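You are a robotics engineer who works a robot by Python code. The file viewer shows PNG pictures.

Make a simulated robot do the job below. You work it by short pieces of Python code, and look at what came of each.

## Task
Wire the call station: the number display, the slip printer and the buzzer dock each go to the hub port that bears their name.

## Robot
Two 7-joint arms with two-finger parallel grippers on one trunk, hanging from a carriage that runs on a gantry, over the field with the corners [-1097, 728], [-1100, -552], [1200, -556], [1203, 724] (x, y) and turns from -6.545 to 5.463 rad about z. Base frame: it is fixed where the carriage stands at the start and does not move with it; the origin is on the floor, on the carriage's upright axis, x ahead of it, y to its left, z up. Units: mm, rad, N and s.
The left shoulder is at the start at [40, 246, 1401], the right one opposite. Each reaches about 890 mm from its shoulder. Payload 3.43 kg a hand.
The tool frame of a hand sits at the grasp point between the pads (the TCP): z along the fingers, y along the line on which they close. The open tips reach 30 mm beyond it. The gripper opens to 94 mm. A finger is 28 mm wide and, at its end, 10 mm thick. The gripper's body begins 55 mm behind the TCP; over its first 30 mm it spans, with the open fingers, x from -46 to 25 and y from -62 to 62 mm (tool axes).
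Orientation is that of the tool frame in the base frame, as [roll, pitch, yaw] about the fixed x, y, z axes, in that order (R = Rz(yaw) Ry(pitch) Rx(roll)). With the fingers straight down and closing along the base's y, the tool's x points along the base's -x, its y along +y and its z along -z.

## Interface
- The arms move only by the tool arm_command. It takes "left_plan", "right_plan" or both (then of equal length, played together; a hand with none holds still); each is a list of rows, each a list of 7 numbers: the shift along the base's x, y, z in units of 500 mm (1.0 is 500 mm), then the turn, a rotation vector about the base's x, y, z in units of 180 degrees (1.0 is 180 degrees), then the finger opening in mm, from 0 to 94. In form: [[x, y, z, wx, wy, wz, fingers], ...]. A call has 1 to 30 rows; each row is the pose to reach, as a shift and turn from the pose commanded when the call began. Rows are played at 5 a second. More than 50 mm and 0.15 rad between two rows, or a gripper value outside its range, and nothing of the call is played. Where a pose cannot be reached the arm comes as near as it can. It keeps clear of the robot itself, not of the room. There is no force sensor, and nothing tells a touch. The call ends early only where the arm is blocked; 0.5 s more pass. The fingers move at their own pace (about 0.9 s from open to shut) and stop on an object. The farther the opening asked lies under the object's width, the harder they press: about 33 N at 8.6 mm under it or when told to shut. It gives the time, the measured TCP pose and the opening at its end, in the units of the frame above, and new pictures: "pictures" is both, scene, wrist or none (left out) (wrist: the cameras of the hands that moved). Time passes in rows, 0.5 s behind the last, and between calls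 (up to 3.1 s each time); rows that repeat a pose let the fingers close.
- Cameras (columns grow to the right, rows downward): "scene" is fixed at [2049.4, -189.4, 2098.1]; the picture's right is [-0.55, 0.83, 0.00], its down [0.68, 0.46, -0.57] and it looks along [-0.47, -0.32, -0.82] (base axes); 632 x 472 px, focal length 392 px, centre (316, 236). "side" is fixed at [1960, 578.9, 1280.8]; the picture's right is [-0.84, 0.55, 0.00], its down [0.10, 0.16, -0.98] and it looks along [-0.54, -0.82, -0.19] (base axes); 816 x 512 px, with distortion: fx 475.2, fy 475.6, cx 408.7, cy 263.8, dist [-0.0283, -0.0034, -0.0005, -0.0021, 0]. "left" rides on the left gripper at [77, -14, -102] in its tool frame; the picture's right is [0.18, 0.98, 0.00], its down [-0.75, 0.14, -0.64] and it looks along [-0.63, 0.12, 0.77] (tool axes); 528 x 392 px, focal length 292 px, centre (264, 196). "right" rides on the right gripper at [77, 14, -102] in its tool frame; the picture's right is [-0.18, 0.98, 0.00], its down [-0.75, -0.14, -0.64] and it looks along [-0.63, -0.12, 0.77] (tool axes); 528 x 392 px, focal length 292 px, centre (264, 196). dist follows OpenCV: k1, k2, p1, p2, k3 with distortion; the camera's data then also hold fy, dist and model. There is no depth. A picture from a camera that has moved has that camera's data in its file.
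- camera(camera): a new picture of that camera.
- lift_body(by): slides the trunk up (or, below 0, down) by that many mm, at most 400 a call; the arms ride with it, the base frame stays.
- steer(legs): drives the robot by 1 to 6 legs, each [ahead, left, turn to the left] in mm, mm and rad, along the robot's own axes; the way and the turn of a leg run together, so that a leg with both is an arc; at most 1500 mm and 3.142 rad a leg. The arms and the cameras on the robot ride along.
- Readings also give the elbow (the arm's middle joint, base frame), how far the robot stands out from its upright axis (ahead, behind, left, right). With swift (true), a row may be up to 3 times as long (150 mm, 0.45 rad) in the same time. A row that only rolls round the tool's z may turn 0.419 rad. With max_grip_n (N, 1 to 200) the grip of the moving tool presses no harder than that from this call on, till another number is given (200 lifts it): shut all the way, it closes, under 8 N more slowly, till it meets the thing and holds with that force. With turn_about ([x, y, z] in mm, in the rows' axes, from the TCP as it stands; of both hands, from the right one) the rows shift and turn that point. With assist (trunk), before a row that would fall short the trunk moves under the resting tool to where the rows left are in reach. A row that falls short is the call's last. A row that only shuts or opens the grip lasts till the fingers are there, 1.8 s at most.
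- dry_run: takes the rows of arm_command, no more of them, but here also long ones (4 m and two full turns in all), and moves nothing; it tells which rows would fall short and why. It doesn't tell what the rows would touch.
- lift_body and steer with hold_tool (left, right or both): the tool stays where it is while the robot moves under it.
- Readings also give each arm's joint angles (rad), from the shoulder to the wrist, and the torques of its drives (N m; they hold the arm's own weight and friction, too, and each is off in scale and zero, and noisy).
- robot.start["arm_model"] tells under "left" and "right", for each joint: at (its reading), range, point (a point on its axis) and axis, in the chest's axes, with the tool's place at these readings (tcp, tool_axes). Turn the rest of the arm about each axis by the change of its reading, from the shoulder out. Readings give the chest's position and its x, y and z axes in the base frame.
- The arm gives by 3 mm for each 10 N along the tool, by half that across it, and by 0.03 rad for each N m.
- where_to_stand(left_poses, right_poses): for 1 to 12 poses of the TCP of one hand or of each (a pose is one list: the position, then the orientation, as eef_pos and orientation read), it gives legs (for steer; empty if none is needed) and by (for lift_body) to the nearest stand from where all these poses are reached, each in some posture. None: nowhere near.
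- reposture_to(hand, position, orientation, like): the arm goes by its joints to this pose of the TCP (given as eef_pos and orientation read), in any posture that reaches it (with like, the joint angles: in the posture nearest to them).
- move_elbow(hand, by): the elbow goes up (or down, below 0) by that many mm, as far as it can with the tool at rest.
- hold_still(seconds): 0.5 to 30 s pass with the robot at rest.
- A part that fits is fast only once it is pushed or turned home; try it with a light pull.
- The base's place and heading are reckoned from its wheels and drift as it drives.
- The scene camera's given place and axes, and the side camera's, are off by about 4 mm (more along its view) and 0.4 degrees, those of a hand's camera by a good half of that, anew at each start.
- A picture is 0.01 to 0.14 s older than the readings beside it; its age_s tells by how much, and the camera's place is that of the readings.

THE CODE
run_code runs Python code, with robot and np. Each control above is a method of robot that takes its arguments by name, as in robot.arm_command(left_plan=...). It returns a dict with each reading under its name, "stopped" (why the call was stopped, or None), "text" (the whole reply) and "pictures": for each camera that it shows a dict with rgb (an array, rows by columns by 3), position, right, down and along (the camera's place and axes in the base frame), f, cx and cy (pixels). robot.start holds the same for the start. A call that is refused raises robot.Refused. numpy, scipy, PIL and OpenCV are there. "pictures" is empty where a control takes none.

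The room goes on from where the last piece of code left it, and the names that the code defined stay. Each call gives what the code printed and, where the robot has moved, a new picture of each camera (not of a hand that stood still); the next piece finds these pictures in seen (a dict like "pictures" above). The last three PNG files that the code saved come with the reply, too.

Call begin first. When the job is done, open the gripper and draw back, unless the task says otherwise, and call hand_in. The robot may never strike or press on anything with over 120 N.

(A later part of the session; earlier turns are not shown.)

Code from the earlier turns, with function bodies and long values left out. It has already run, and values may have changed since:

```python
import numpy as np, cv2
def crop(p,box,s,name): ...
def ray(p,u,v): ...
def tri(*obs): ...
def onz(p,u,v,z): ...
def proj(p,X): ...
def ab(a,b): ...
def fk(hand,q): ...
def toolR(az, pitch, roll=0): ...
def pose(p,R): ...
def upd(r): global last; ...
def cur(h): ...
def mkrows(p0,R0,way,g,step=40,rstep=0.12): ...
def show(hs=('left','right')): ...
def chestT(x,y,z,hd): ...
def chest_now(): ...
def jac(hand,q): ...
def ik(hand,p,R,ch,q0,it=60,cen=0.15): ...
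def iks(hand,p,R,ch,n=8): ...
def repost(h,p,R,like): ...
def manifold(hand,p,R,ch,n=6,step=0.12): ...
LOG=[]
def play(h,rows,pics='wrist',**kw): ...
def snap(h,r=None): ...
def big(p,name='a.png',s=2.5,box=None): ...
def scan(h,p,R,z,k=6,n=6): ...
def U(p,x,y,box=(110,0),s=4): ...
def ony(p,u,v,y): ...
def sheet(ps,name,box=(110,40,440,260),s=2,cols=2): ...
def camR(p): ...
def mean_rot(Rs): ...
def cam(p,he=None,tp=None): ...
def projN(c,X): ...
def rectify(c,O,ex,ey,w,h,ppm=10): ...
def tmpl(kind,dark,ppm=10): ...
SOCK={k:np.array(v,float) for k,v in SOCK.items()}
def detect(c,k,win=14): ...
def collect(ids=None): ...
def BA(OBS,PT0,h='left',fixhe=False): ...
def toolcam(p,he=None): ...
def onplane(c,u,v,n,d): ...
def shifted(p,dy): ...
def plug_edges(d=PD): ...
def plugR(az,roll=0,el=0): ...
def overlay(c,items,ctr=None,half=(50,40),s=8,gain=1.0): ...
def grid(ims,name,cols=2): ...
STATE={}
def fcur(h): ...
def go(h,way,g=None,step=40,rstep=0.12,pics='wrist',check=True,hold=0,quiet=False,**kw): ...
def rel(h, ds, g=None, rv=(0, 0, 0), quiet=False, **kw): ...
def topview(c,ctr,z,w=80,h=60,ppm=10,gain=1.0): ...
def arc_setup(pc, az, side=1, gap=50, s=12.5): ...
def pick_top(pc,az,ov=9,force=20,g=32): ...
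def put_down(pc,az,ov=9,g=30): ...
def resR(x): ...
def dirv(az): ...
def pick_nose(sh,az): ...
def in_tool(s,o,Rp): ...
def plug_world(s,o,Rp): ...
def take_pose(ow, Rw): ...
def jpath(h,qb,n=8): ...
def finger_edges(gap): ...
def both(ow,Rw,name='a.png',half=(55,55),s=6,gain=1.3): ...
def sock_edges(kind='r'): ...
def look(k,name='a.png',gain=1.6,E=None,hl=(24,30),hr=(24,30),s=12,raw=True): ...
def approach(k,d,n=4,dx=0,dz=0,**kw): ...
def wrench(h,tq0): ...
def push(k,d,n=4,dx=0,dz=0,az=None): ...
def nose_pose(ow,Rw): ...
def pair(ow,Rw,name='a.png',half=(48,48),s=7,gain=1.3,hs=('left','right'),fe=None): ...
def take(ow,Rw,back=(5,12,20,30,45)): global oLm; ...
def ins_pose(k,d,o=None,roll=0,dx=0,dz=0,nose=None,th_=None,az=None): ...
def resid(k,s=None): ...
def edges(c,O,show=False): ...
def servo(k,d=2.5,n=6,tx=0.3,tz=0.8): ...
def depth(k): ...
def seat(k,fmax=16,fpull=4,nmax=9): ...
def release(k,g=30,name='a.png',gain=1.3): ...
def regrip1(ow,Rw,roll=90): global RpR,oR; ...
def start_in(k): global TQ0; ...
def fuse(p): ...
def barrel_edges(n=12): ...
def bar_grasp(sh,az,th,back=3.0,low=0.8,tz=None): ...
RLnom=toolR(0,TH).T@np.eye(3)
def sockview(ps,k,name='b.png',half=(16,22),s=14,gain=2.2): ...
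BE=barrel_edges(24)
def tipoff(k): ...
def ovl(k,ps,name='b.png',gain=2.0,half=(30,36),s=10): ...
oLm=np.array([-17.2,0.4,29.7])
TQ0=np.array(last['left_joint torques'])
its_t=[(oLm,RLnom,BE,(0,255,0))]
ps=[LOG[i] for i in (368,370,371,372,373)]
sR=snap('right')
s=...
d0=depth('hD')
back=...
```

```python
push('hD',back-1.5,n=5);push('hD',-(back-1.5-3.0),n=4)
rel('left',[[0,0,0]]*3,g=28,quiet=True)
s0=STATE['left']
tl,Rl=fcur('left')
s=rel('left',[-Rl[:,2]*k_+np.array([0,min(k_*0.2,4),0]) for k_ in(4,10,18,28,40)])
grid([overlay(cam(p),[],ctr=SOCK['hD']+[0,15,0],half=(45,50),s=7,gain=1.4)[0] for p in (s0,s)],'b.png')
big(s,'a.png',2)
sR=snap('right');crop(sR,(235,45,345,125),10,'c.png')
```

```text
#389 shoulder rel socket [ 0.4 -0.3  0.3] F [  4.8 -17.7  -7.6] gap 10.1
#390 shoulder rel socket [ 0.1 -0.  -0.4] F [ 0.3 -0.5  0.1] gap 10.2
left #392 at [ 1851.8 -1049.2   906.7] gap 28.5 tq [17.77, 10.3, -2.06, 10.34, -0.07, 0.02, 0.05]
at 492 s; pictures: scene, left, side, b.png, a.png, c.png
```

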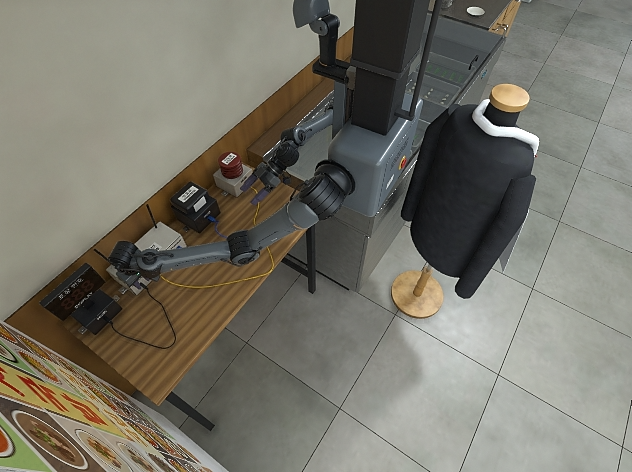

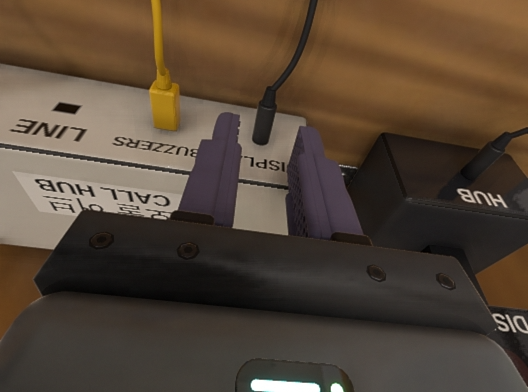

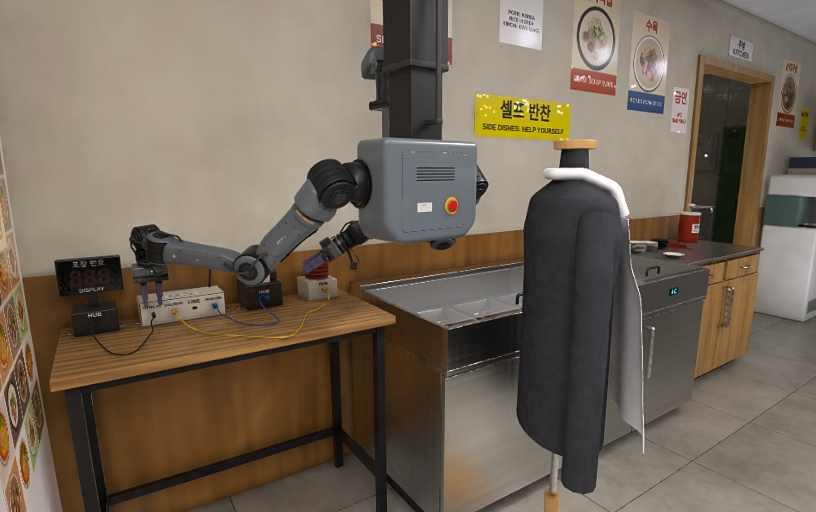

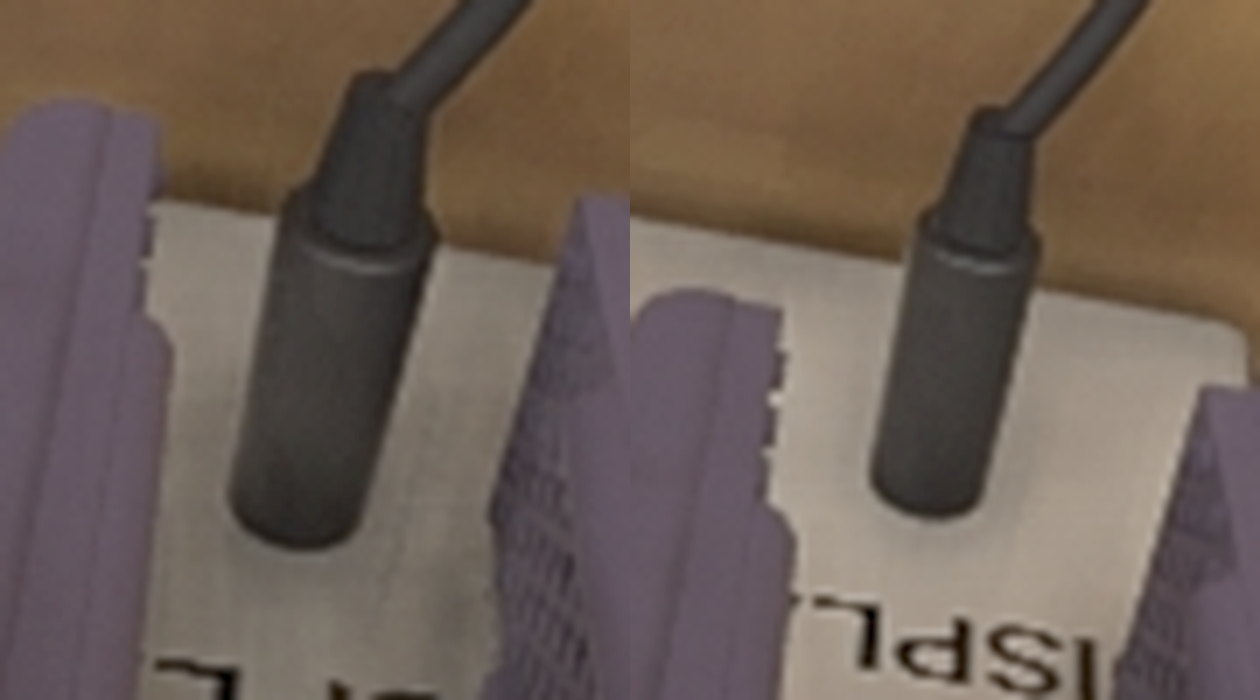

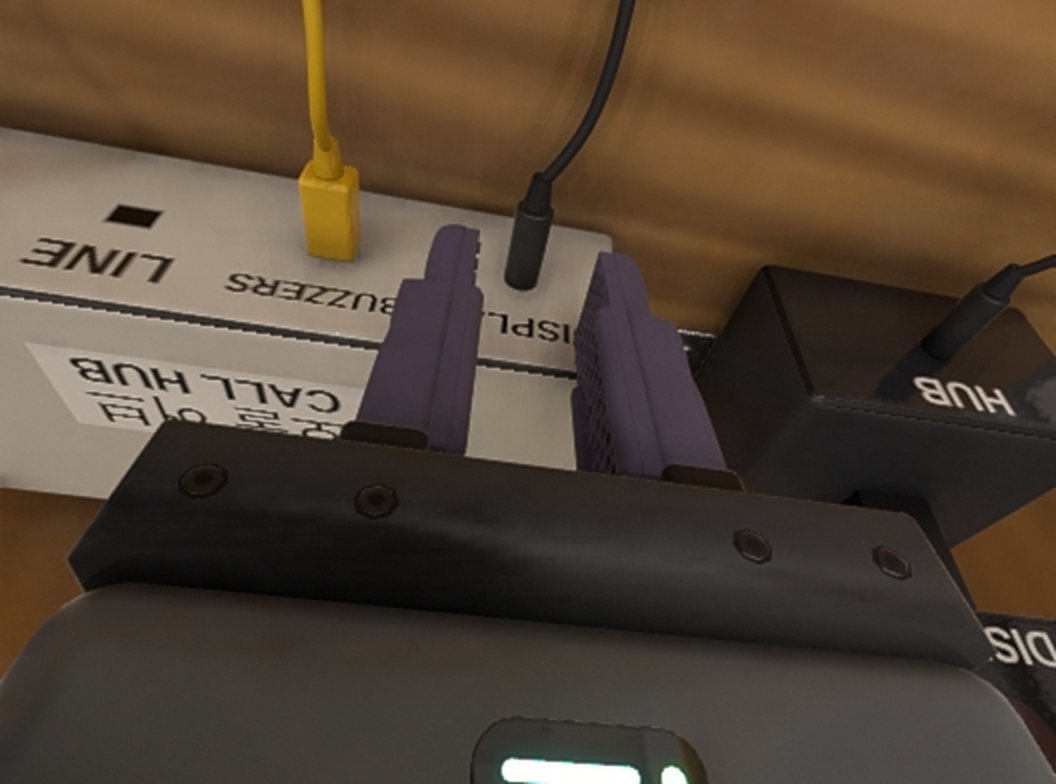

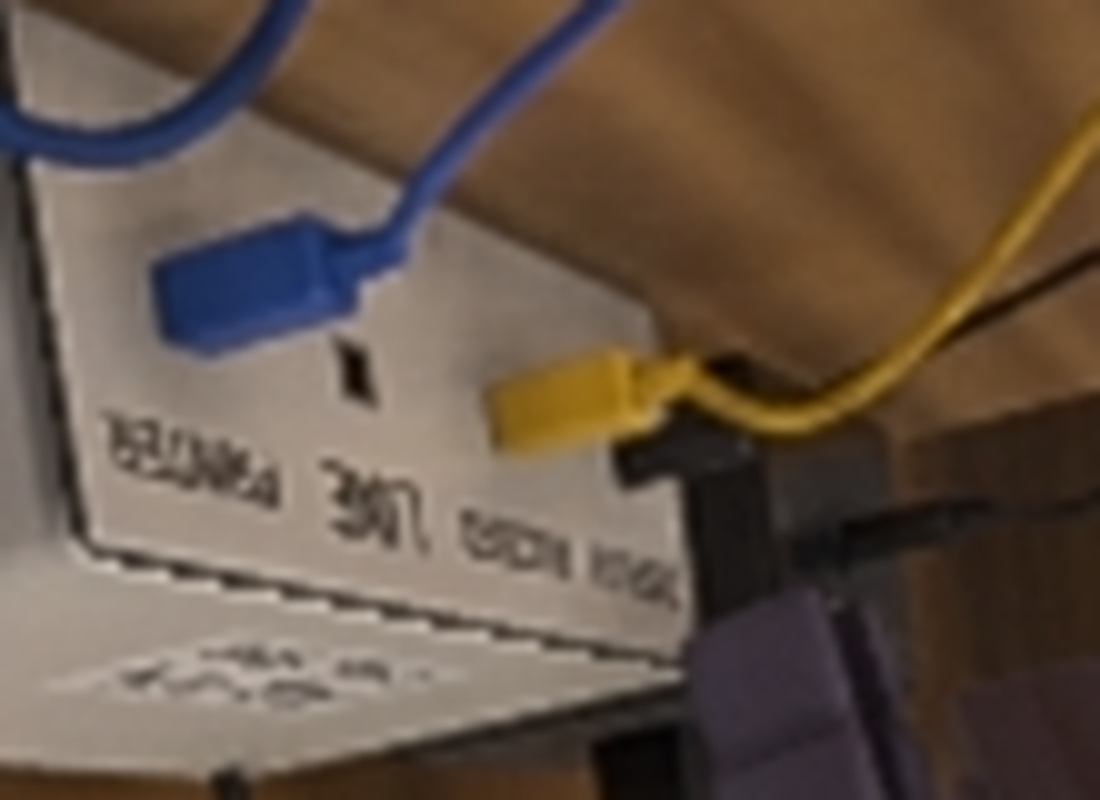

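```python
p0,R0_=fcur('left')
s=go('left',[(p0+[0,15,25],R0_),(np.array([1850,-1040,935.]),toolR(-3,10))],g=60,step=20,rstep=0.1,hold=1)
big(s,'a.png',2)
grid([overlay(cam(s),[],ctr=SOCK[k]+[0,15,0],half=(40,25),s=8,gain=g_)[0] for k,g_ in (('hD',1.4),('disp',2.2))],'b.png')
```

```text
DRY: left hand would fall short: row 11, 12, 13, 14, 15, 16, 17, 18, 19 (row 11: the arm would meet the robot's body; short by 1.0 mm and 0.14 rad; another posture of the arm reaches the last pose; with assist the robot looks for a place from which the rows are in reach)
Traceback (most recent call last):
  File "code117", line 2, in <module>
    s=go('left',[(p0+[0,15,25],R0_),(np.array([1850,-1040,935.]),toolR(-3,10))],g=60,step=20,rstep=0.1,hold=1)
  File "code30", line 14, in go
    if 'every row is in reach' not in t: print('DRY:',t);raise RuntimeError('not in reach')
                                                         ^^^^^^^^^^^^^^^^^^^^^^^^^^^^^^^^^^
RuntimeError: not in reach
at 492 s; pictures: scene, side
```

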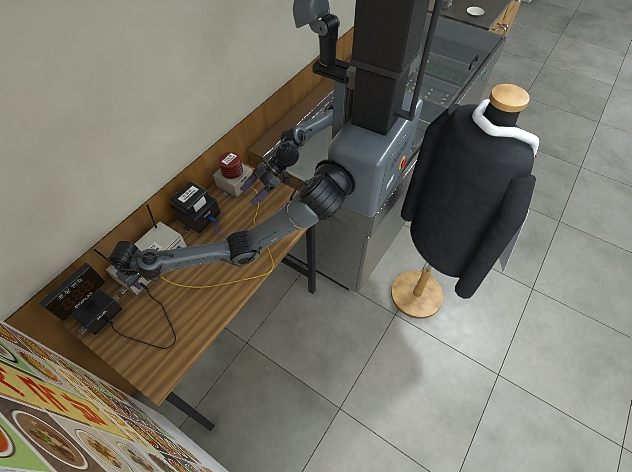

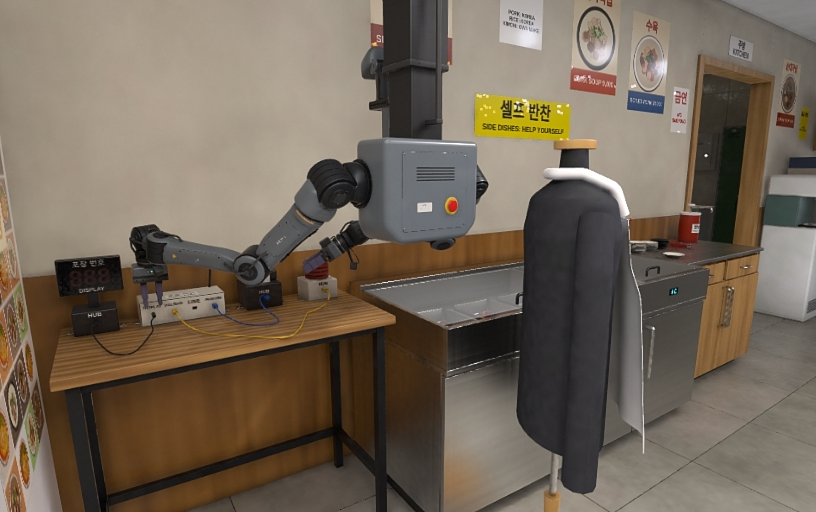

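```python
p0,R0_=fcur('left')
s=go('left',[(p0+[0,15,20],toolR(-88,18)),(np.array([1855,-1040,935.]),toolR(-3,28))],g=60,step=20,rstep=0.1,hold=1)
big(s,'a.png',2)
grid([overlay(cam(s),[],ctr=SOCK[k]+[0,15,0],half=(40,25),s=8,gain=g_)[0] for k,g_ in (('hD',1.4),('disp',2.2))],'b.png')
```

```text
left #394 at [ 1855.5 -1039.5   934. ] err [ 0.5  0.5 -1. ] [-0.3  0.   0.1] gap 60.6 q [0.433, 0.581, 0.096, 1.382, 0.25, -1.712, 0.897] elb [1644.1, -708.0, 1005.1]
at 496 s; pictures: scene, left, side, a.png, b.png
```

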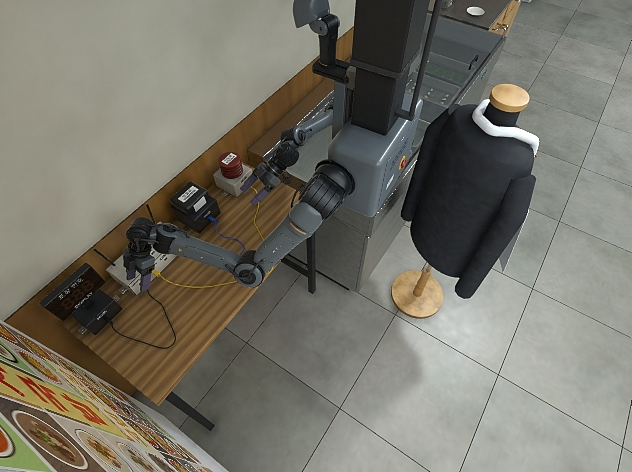

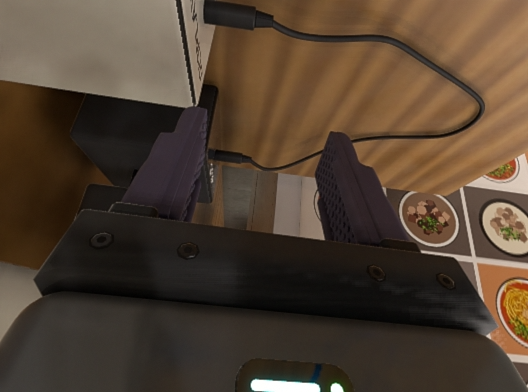

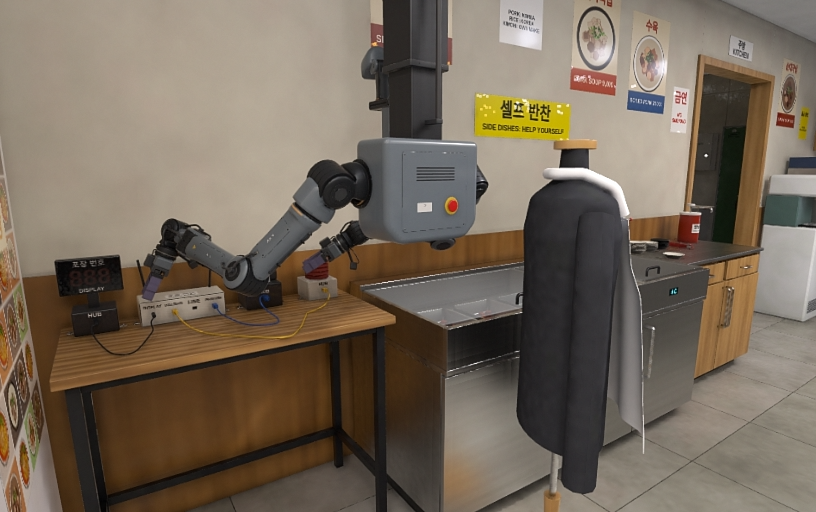

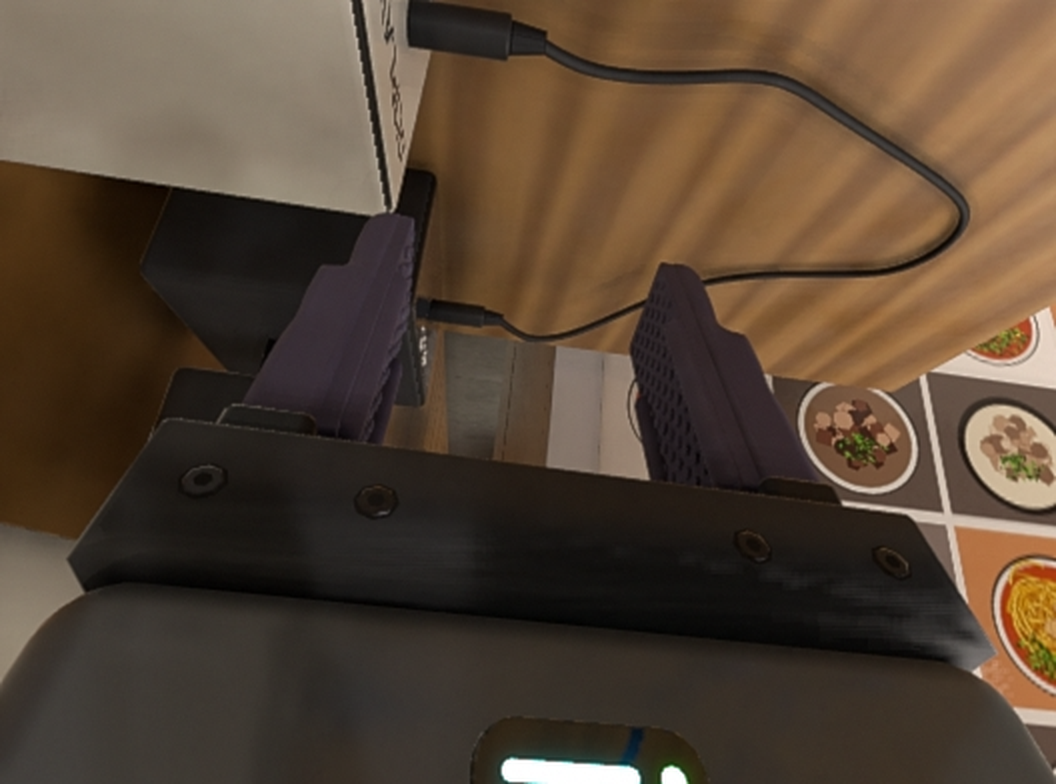

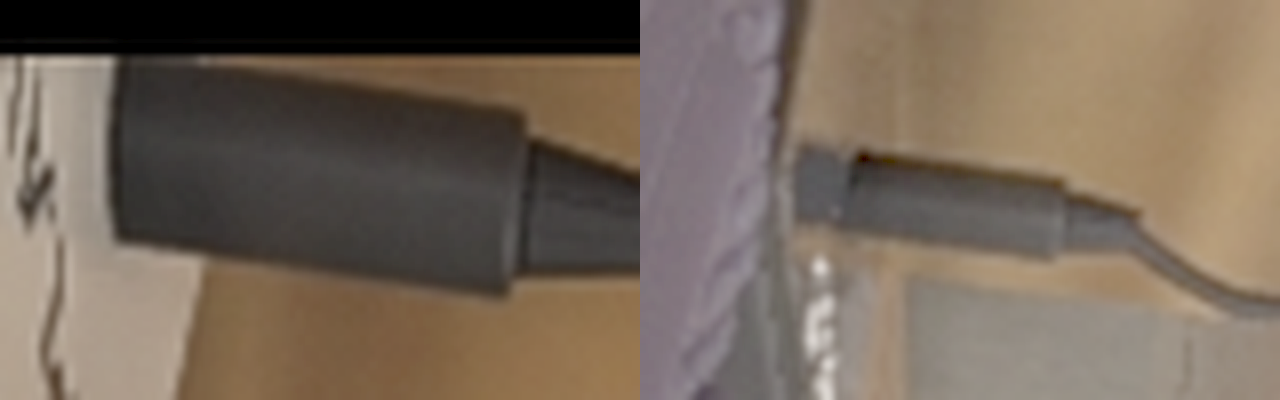

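```python
p0,R0_=fcur('left')
s=go('left',[(p0+[0,40,25],R0_)],g=80,step=20,rstep=0.1)
r=upd(robot.lift_body(by=160));STATE.clear();show()
r=robot.camera(camera='scene');crop(r['pictures']['scene'],(30,140,330,420),4,'a.png')
r=robot.camera(camera='side');crop(r['pictures']['side'],(40,230,420,400),3.5,'b.png')
```

```text
left #395 at [ 1855.3 -1000.3   959.9] err [-0.2 -0.8  0.9] [-0.1 -0.   0. ] gap 80.6 q [0.326, 0.604, 0.188, 1.559, 0.262, -1.808, 0.852] elb [1649.9, -679.0, 996.1]
left [1855.0, -1000.2, 1119.7] [-3.133, 0.489, 3.093] gap 80.6 q [0.328, 0.609, 0.176, 1.557, 0.29, -1.81, 0.833] elb [1652.3, -677.4, 1154.9]
right [1369.4, -932.2, 1136.0] [-3.138, 1.015, 2.762] gap 69.7 q [0.852, 0.398, -1.299, 2.061, -0.564, -0.723, 1.237] elb [867.6, -867.0, 1198.5]
t 499.3 base [1197.0, -552.2, -1.502] chest [1198.4, -552.4, 1408.2] out [549.0, 94.0, 655.0, 418.0] [-562.0, 219.0]
at 499 s; pictures: scene, right, left, side, a.png, b.png
```

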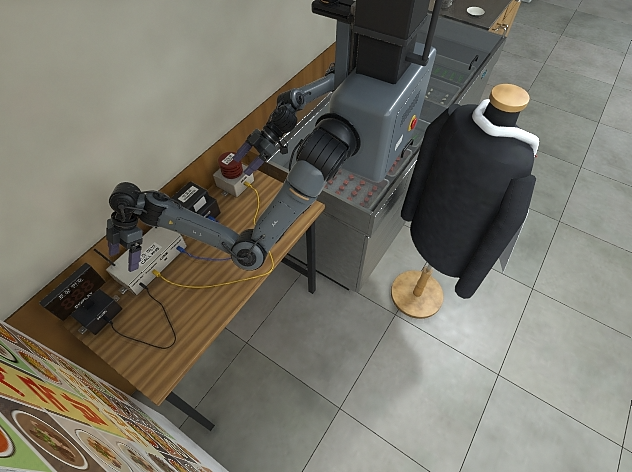

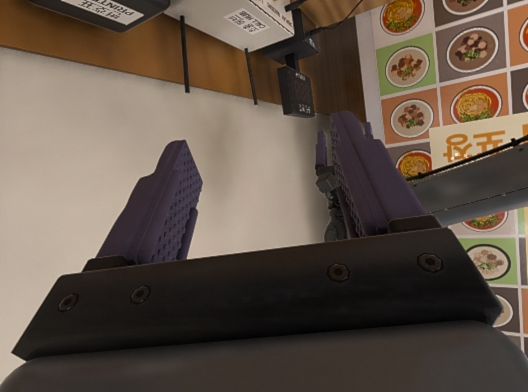

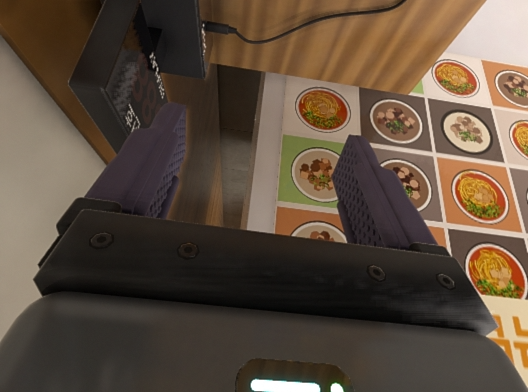

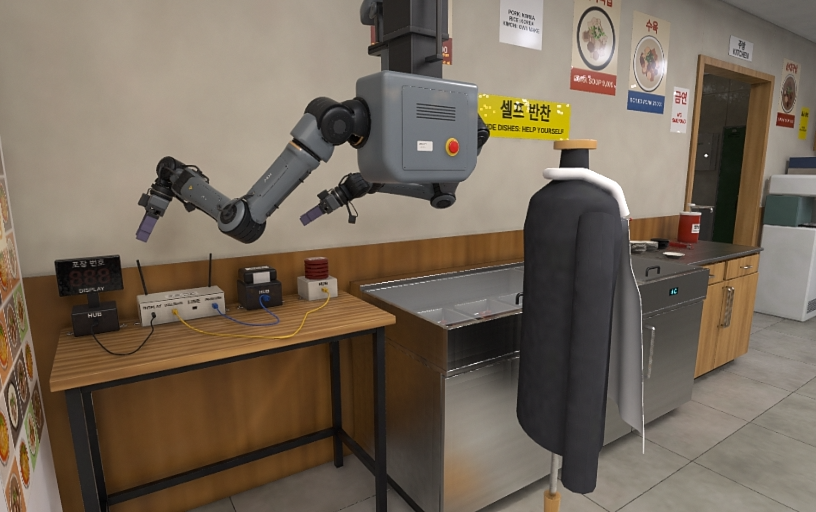

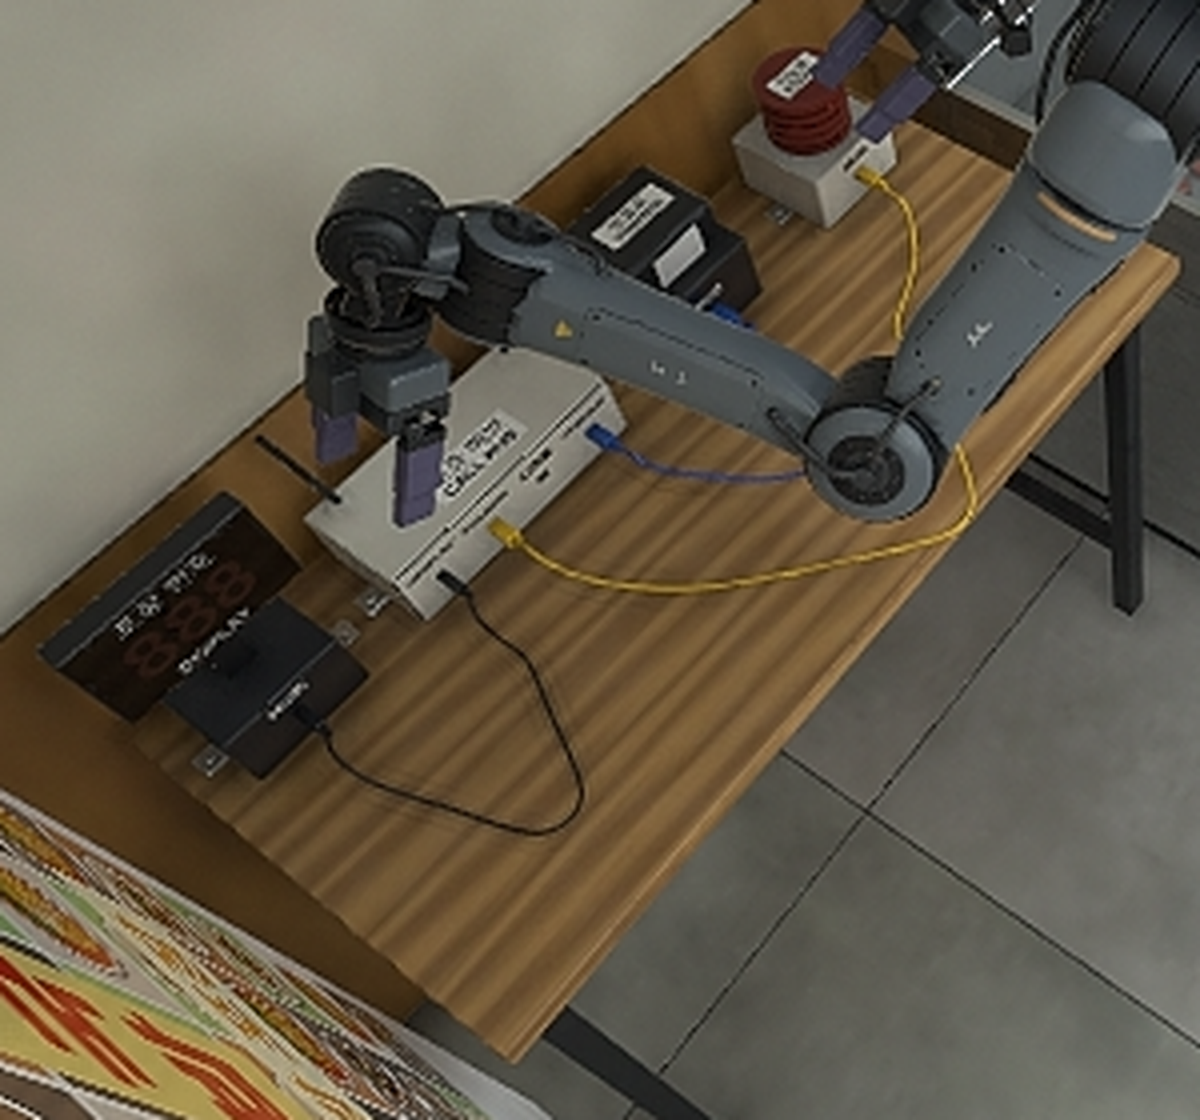

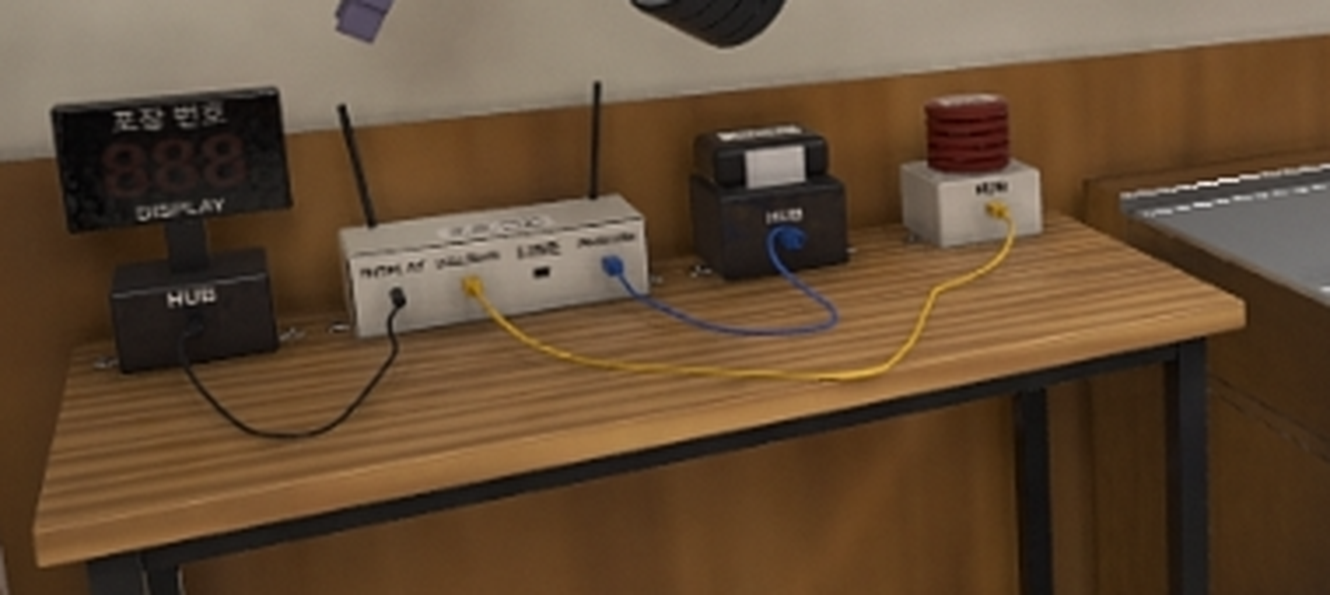

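```python
a0=r['pictures']['side']['rgb'].astype(float)
r=upd(robot.arm_command(left_plan=[[0,0,0,0,0,0,94]]*2,right_plan=[[0,0,0,0,0,0,94]]*2))
r=upd(robot.hold_still(seconds=8));show()
r=robot.camera(camera='side');a1=r['pictures']['side']['rgb'].astype(float)
crop(r['pictures']['side'],(40,230,420,400),3.5,'a.png')
d=np.abs(cv2.GaussianBlur(a1/a1.mean()-a0/a0.mean(),(0,0),1.0)).max(2)[250:400,40:420];print(d.max(),np.percentile(d,99.9))
```

```text
left [1855.4, -1002.0, 1119.8] [-3.133, 0.489, 3.093] gap 94.1 q [0.328, 0.611, 0.176, 1.557, 0.29, -1.812, 0.831] elb [1652.1, -676.5, 1159.1]
right [1369.4, -932.3, 1136.0] [-3.138, 1.015, 2.762] gap 93.7 q [0.852, 0.398, -1.299, 2.061, -0.564, -0.723, 1.237] elb [867.6, -867.0, 1198.5]
t 508.2 base [1197.0, -552.2, -1.502] chest [1198.4, -552.4, 1408.3] out [556.0, 94.0, 656.0, 418.0] [-562.0, 219.0]
0.15038543740585955 0.10201457197822537
at 508 s; pictures: scene, right, left, side, a.png
```

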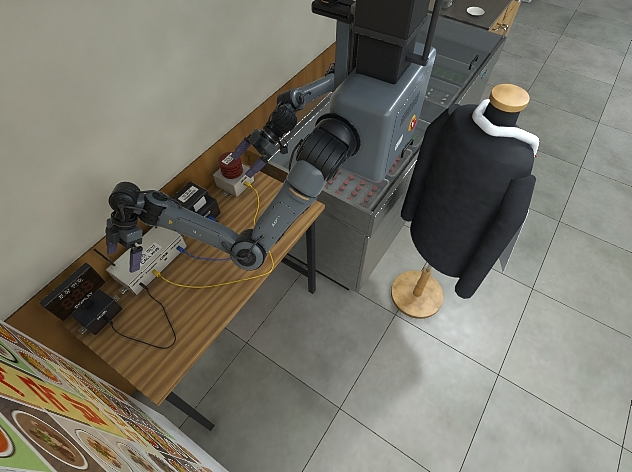

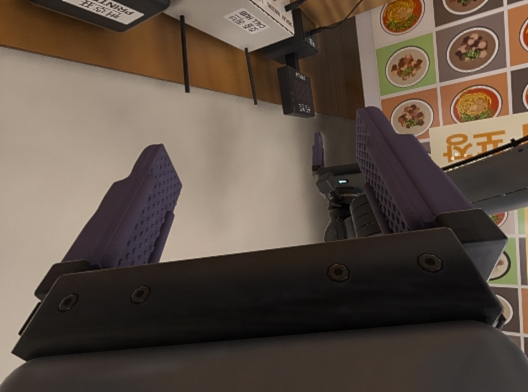

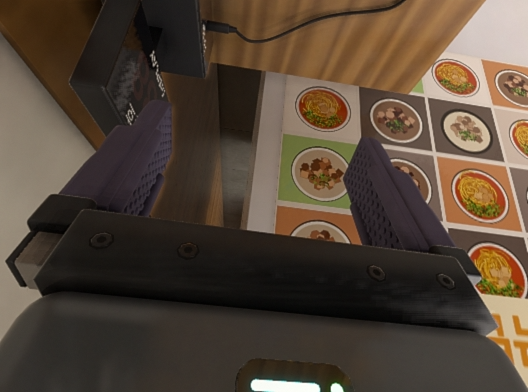

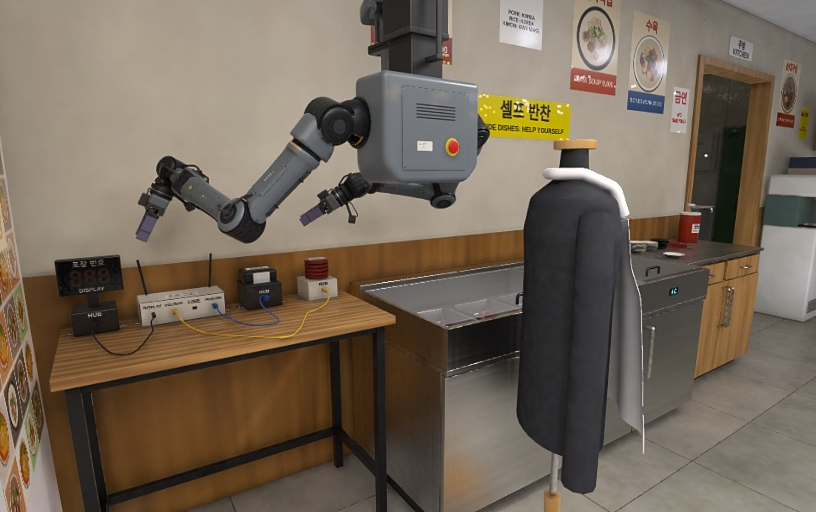

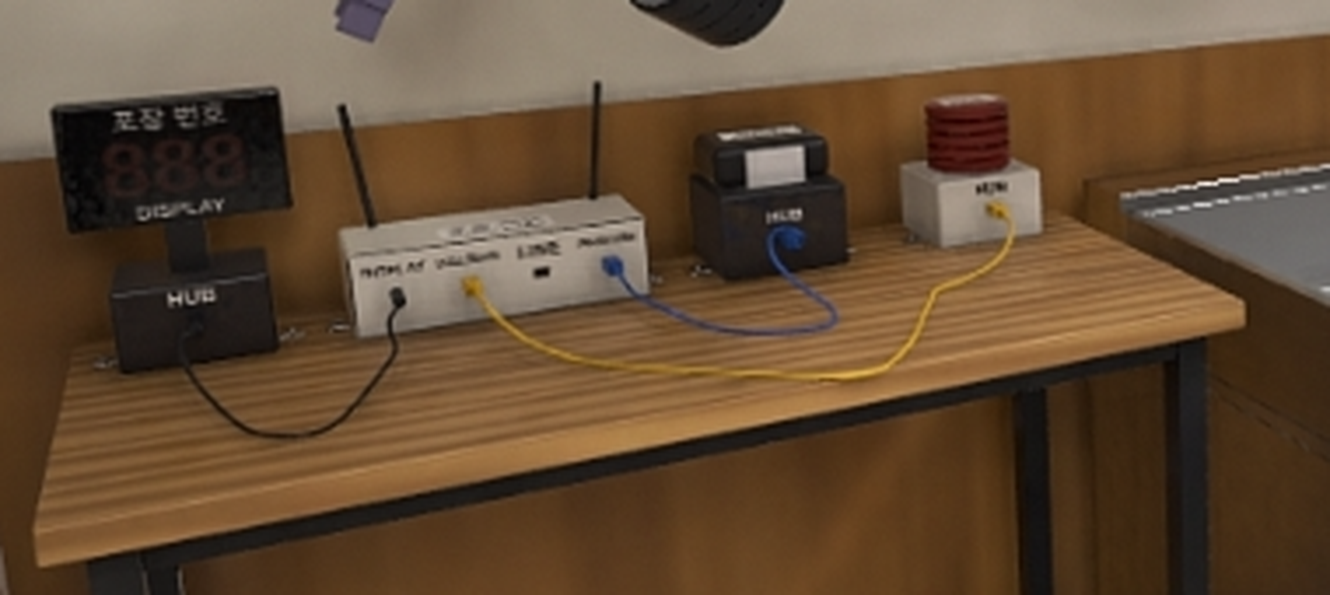

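Request:
hand_in()

```text
Handed in.
```

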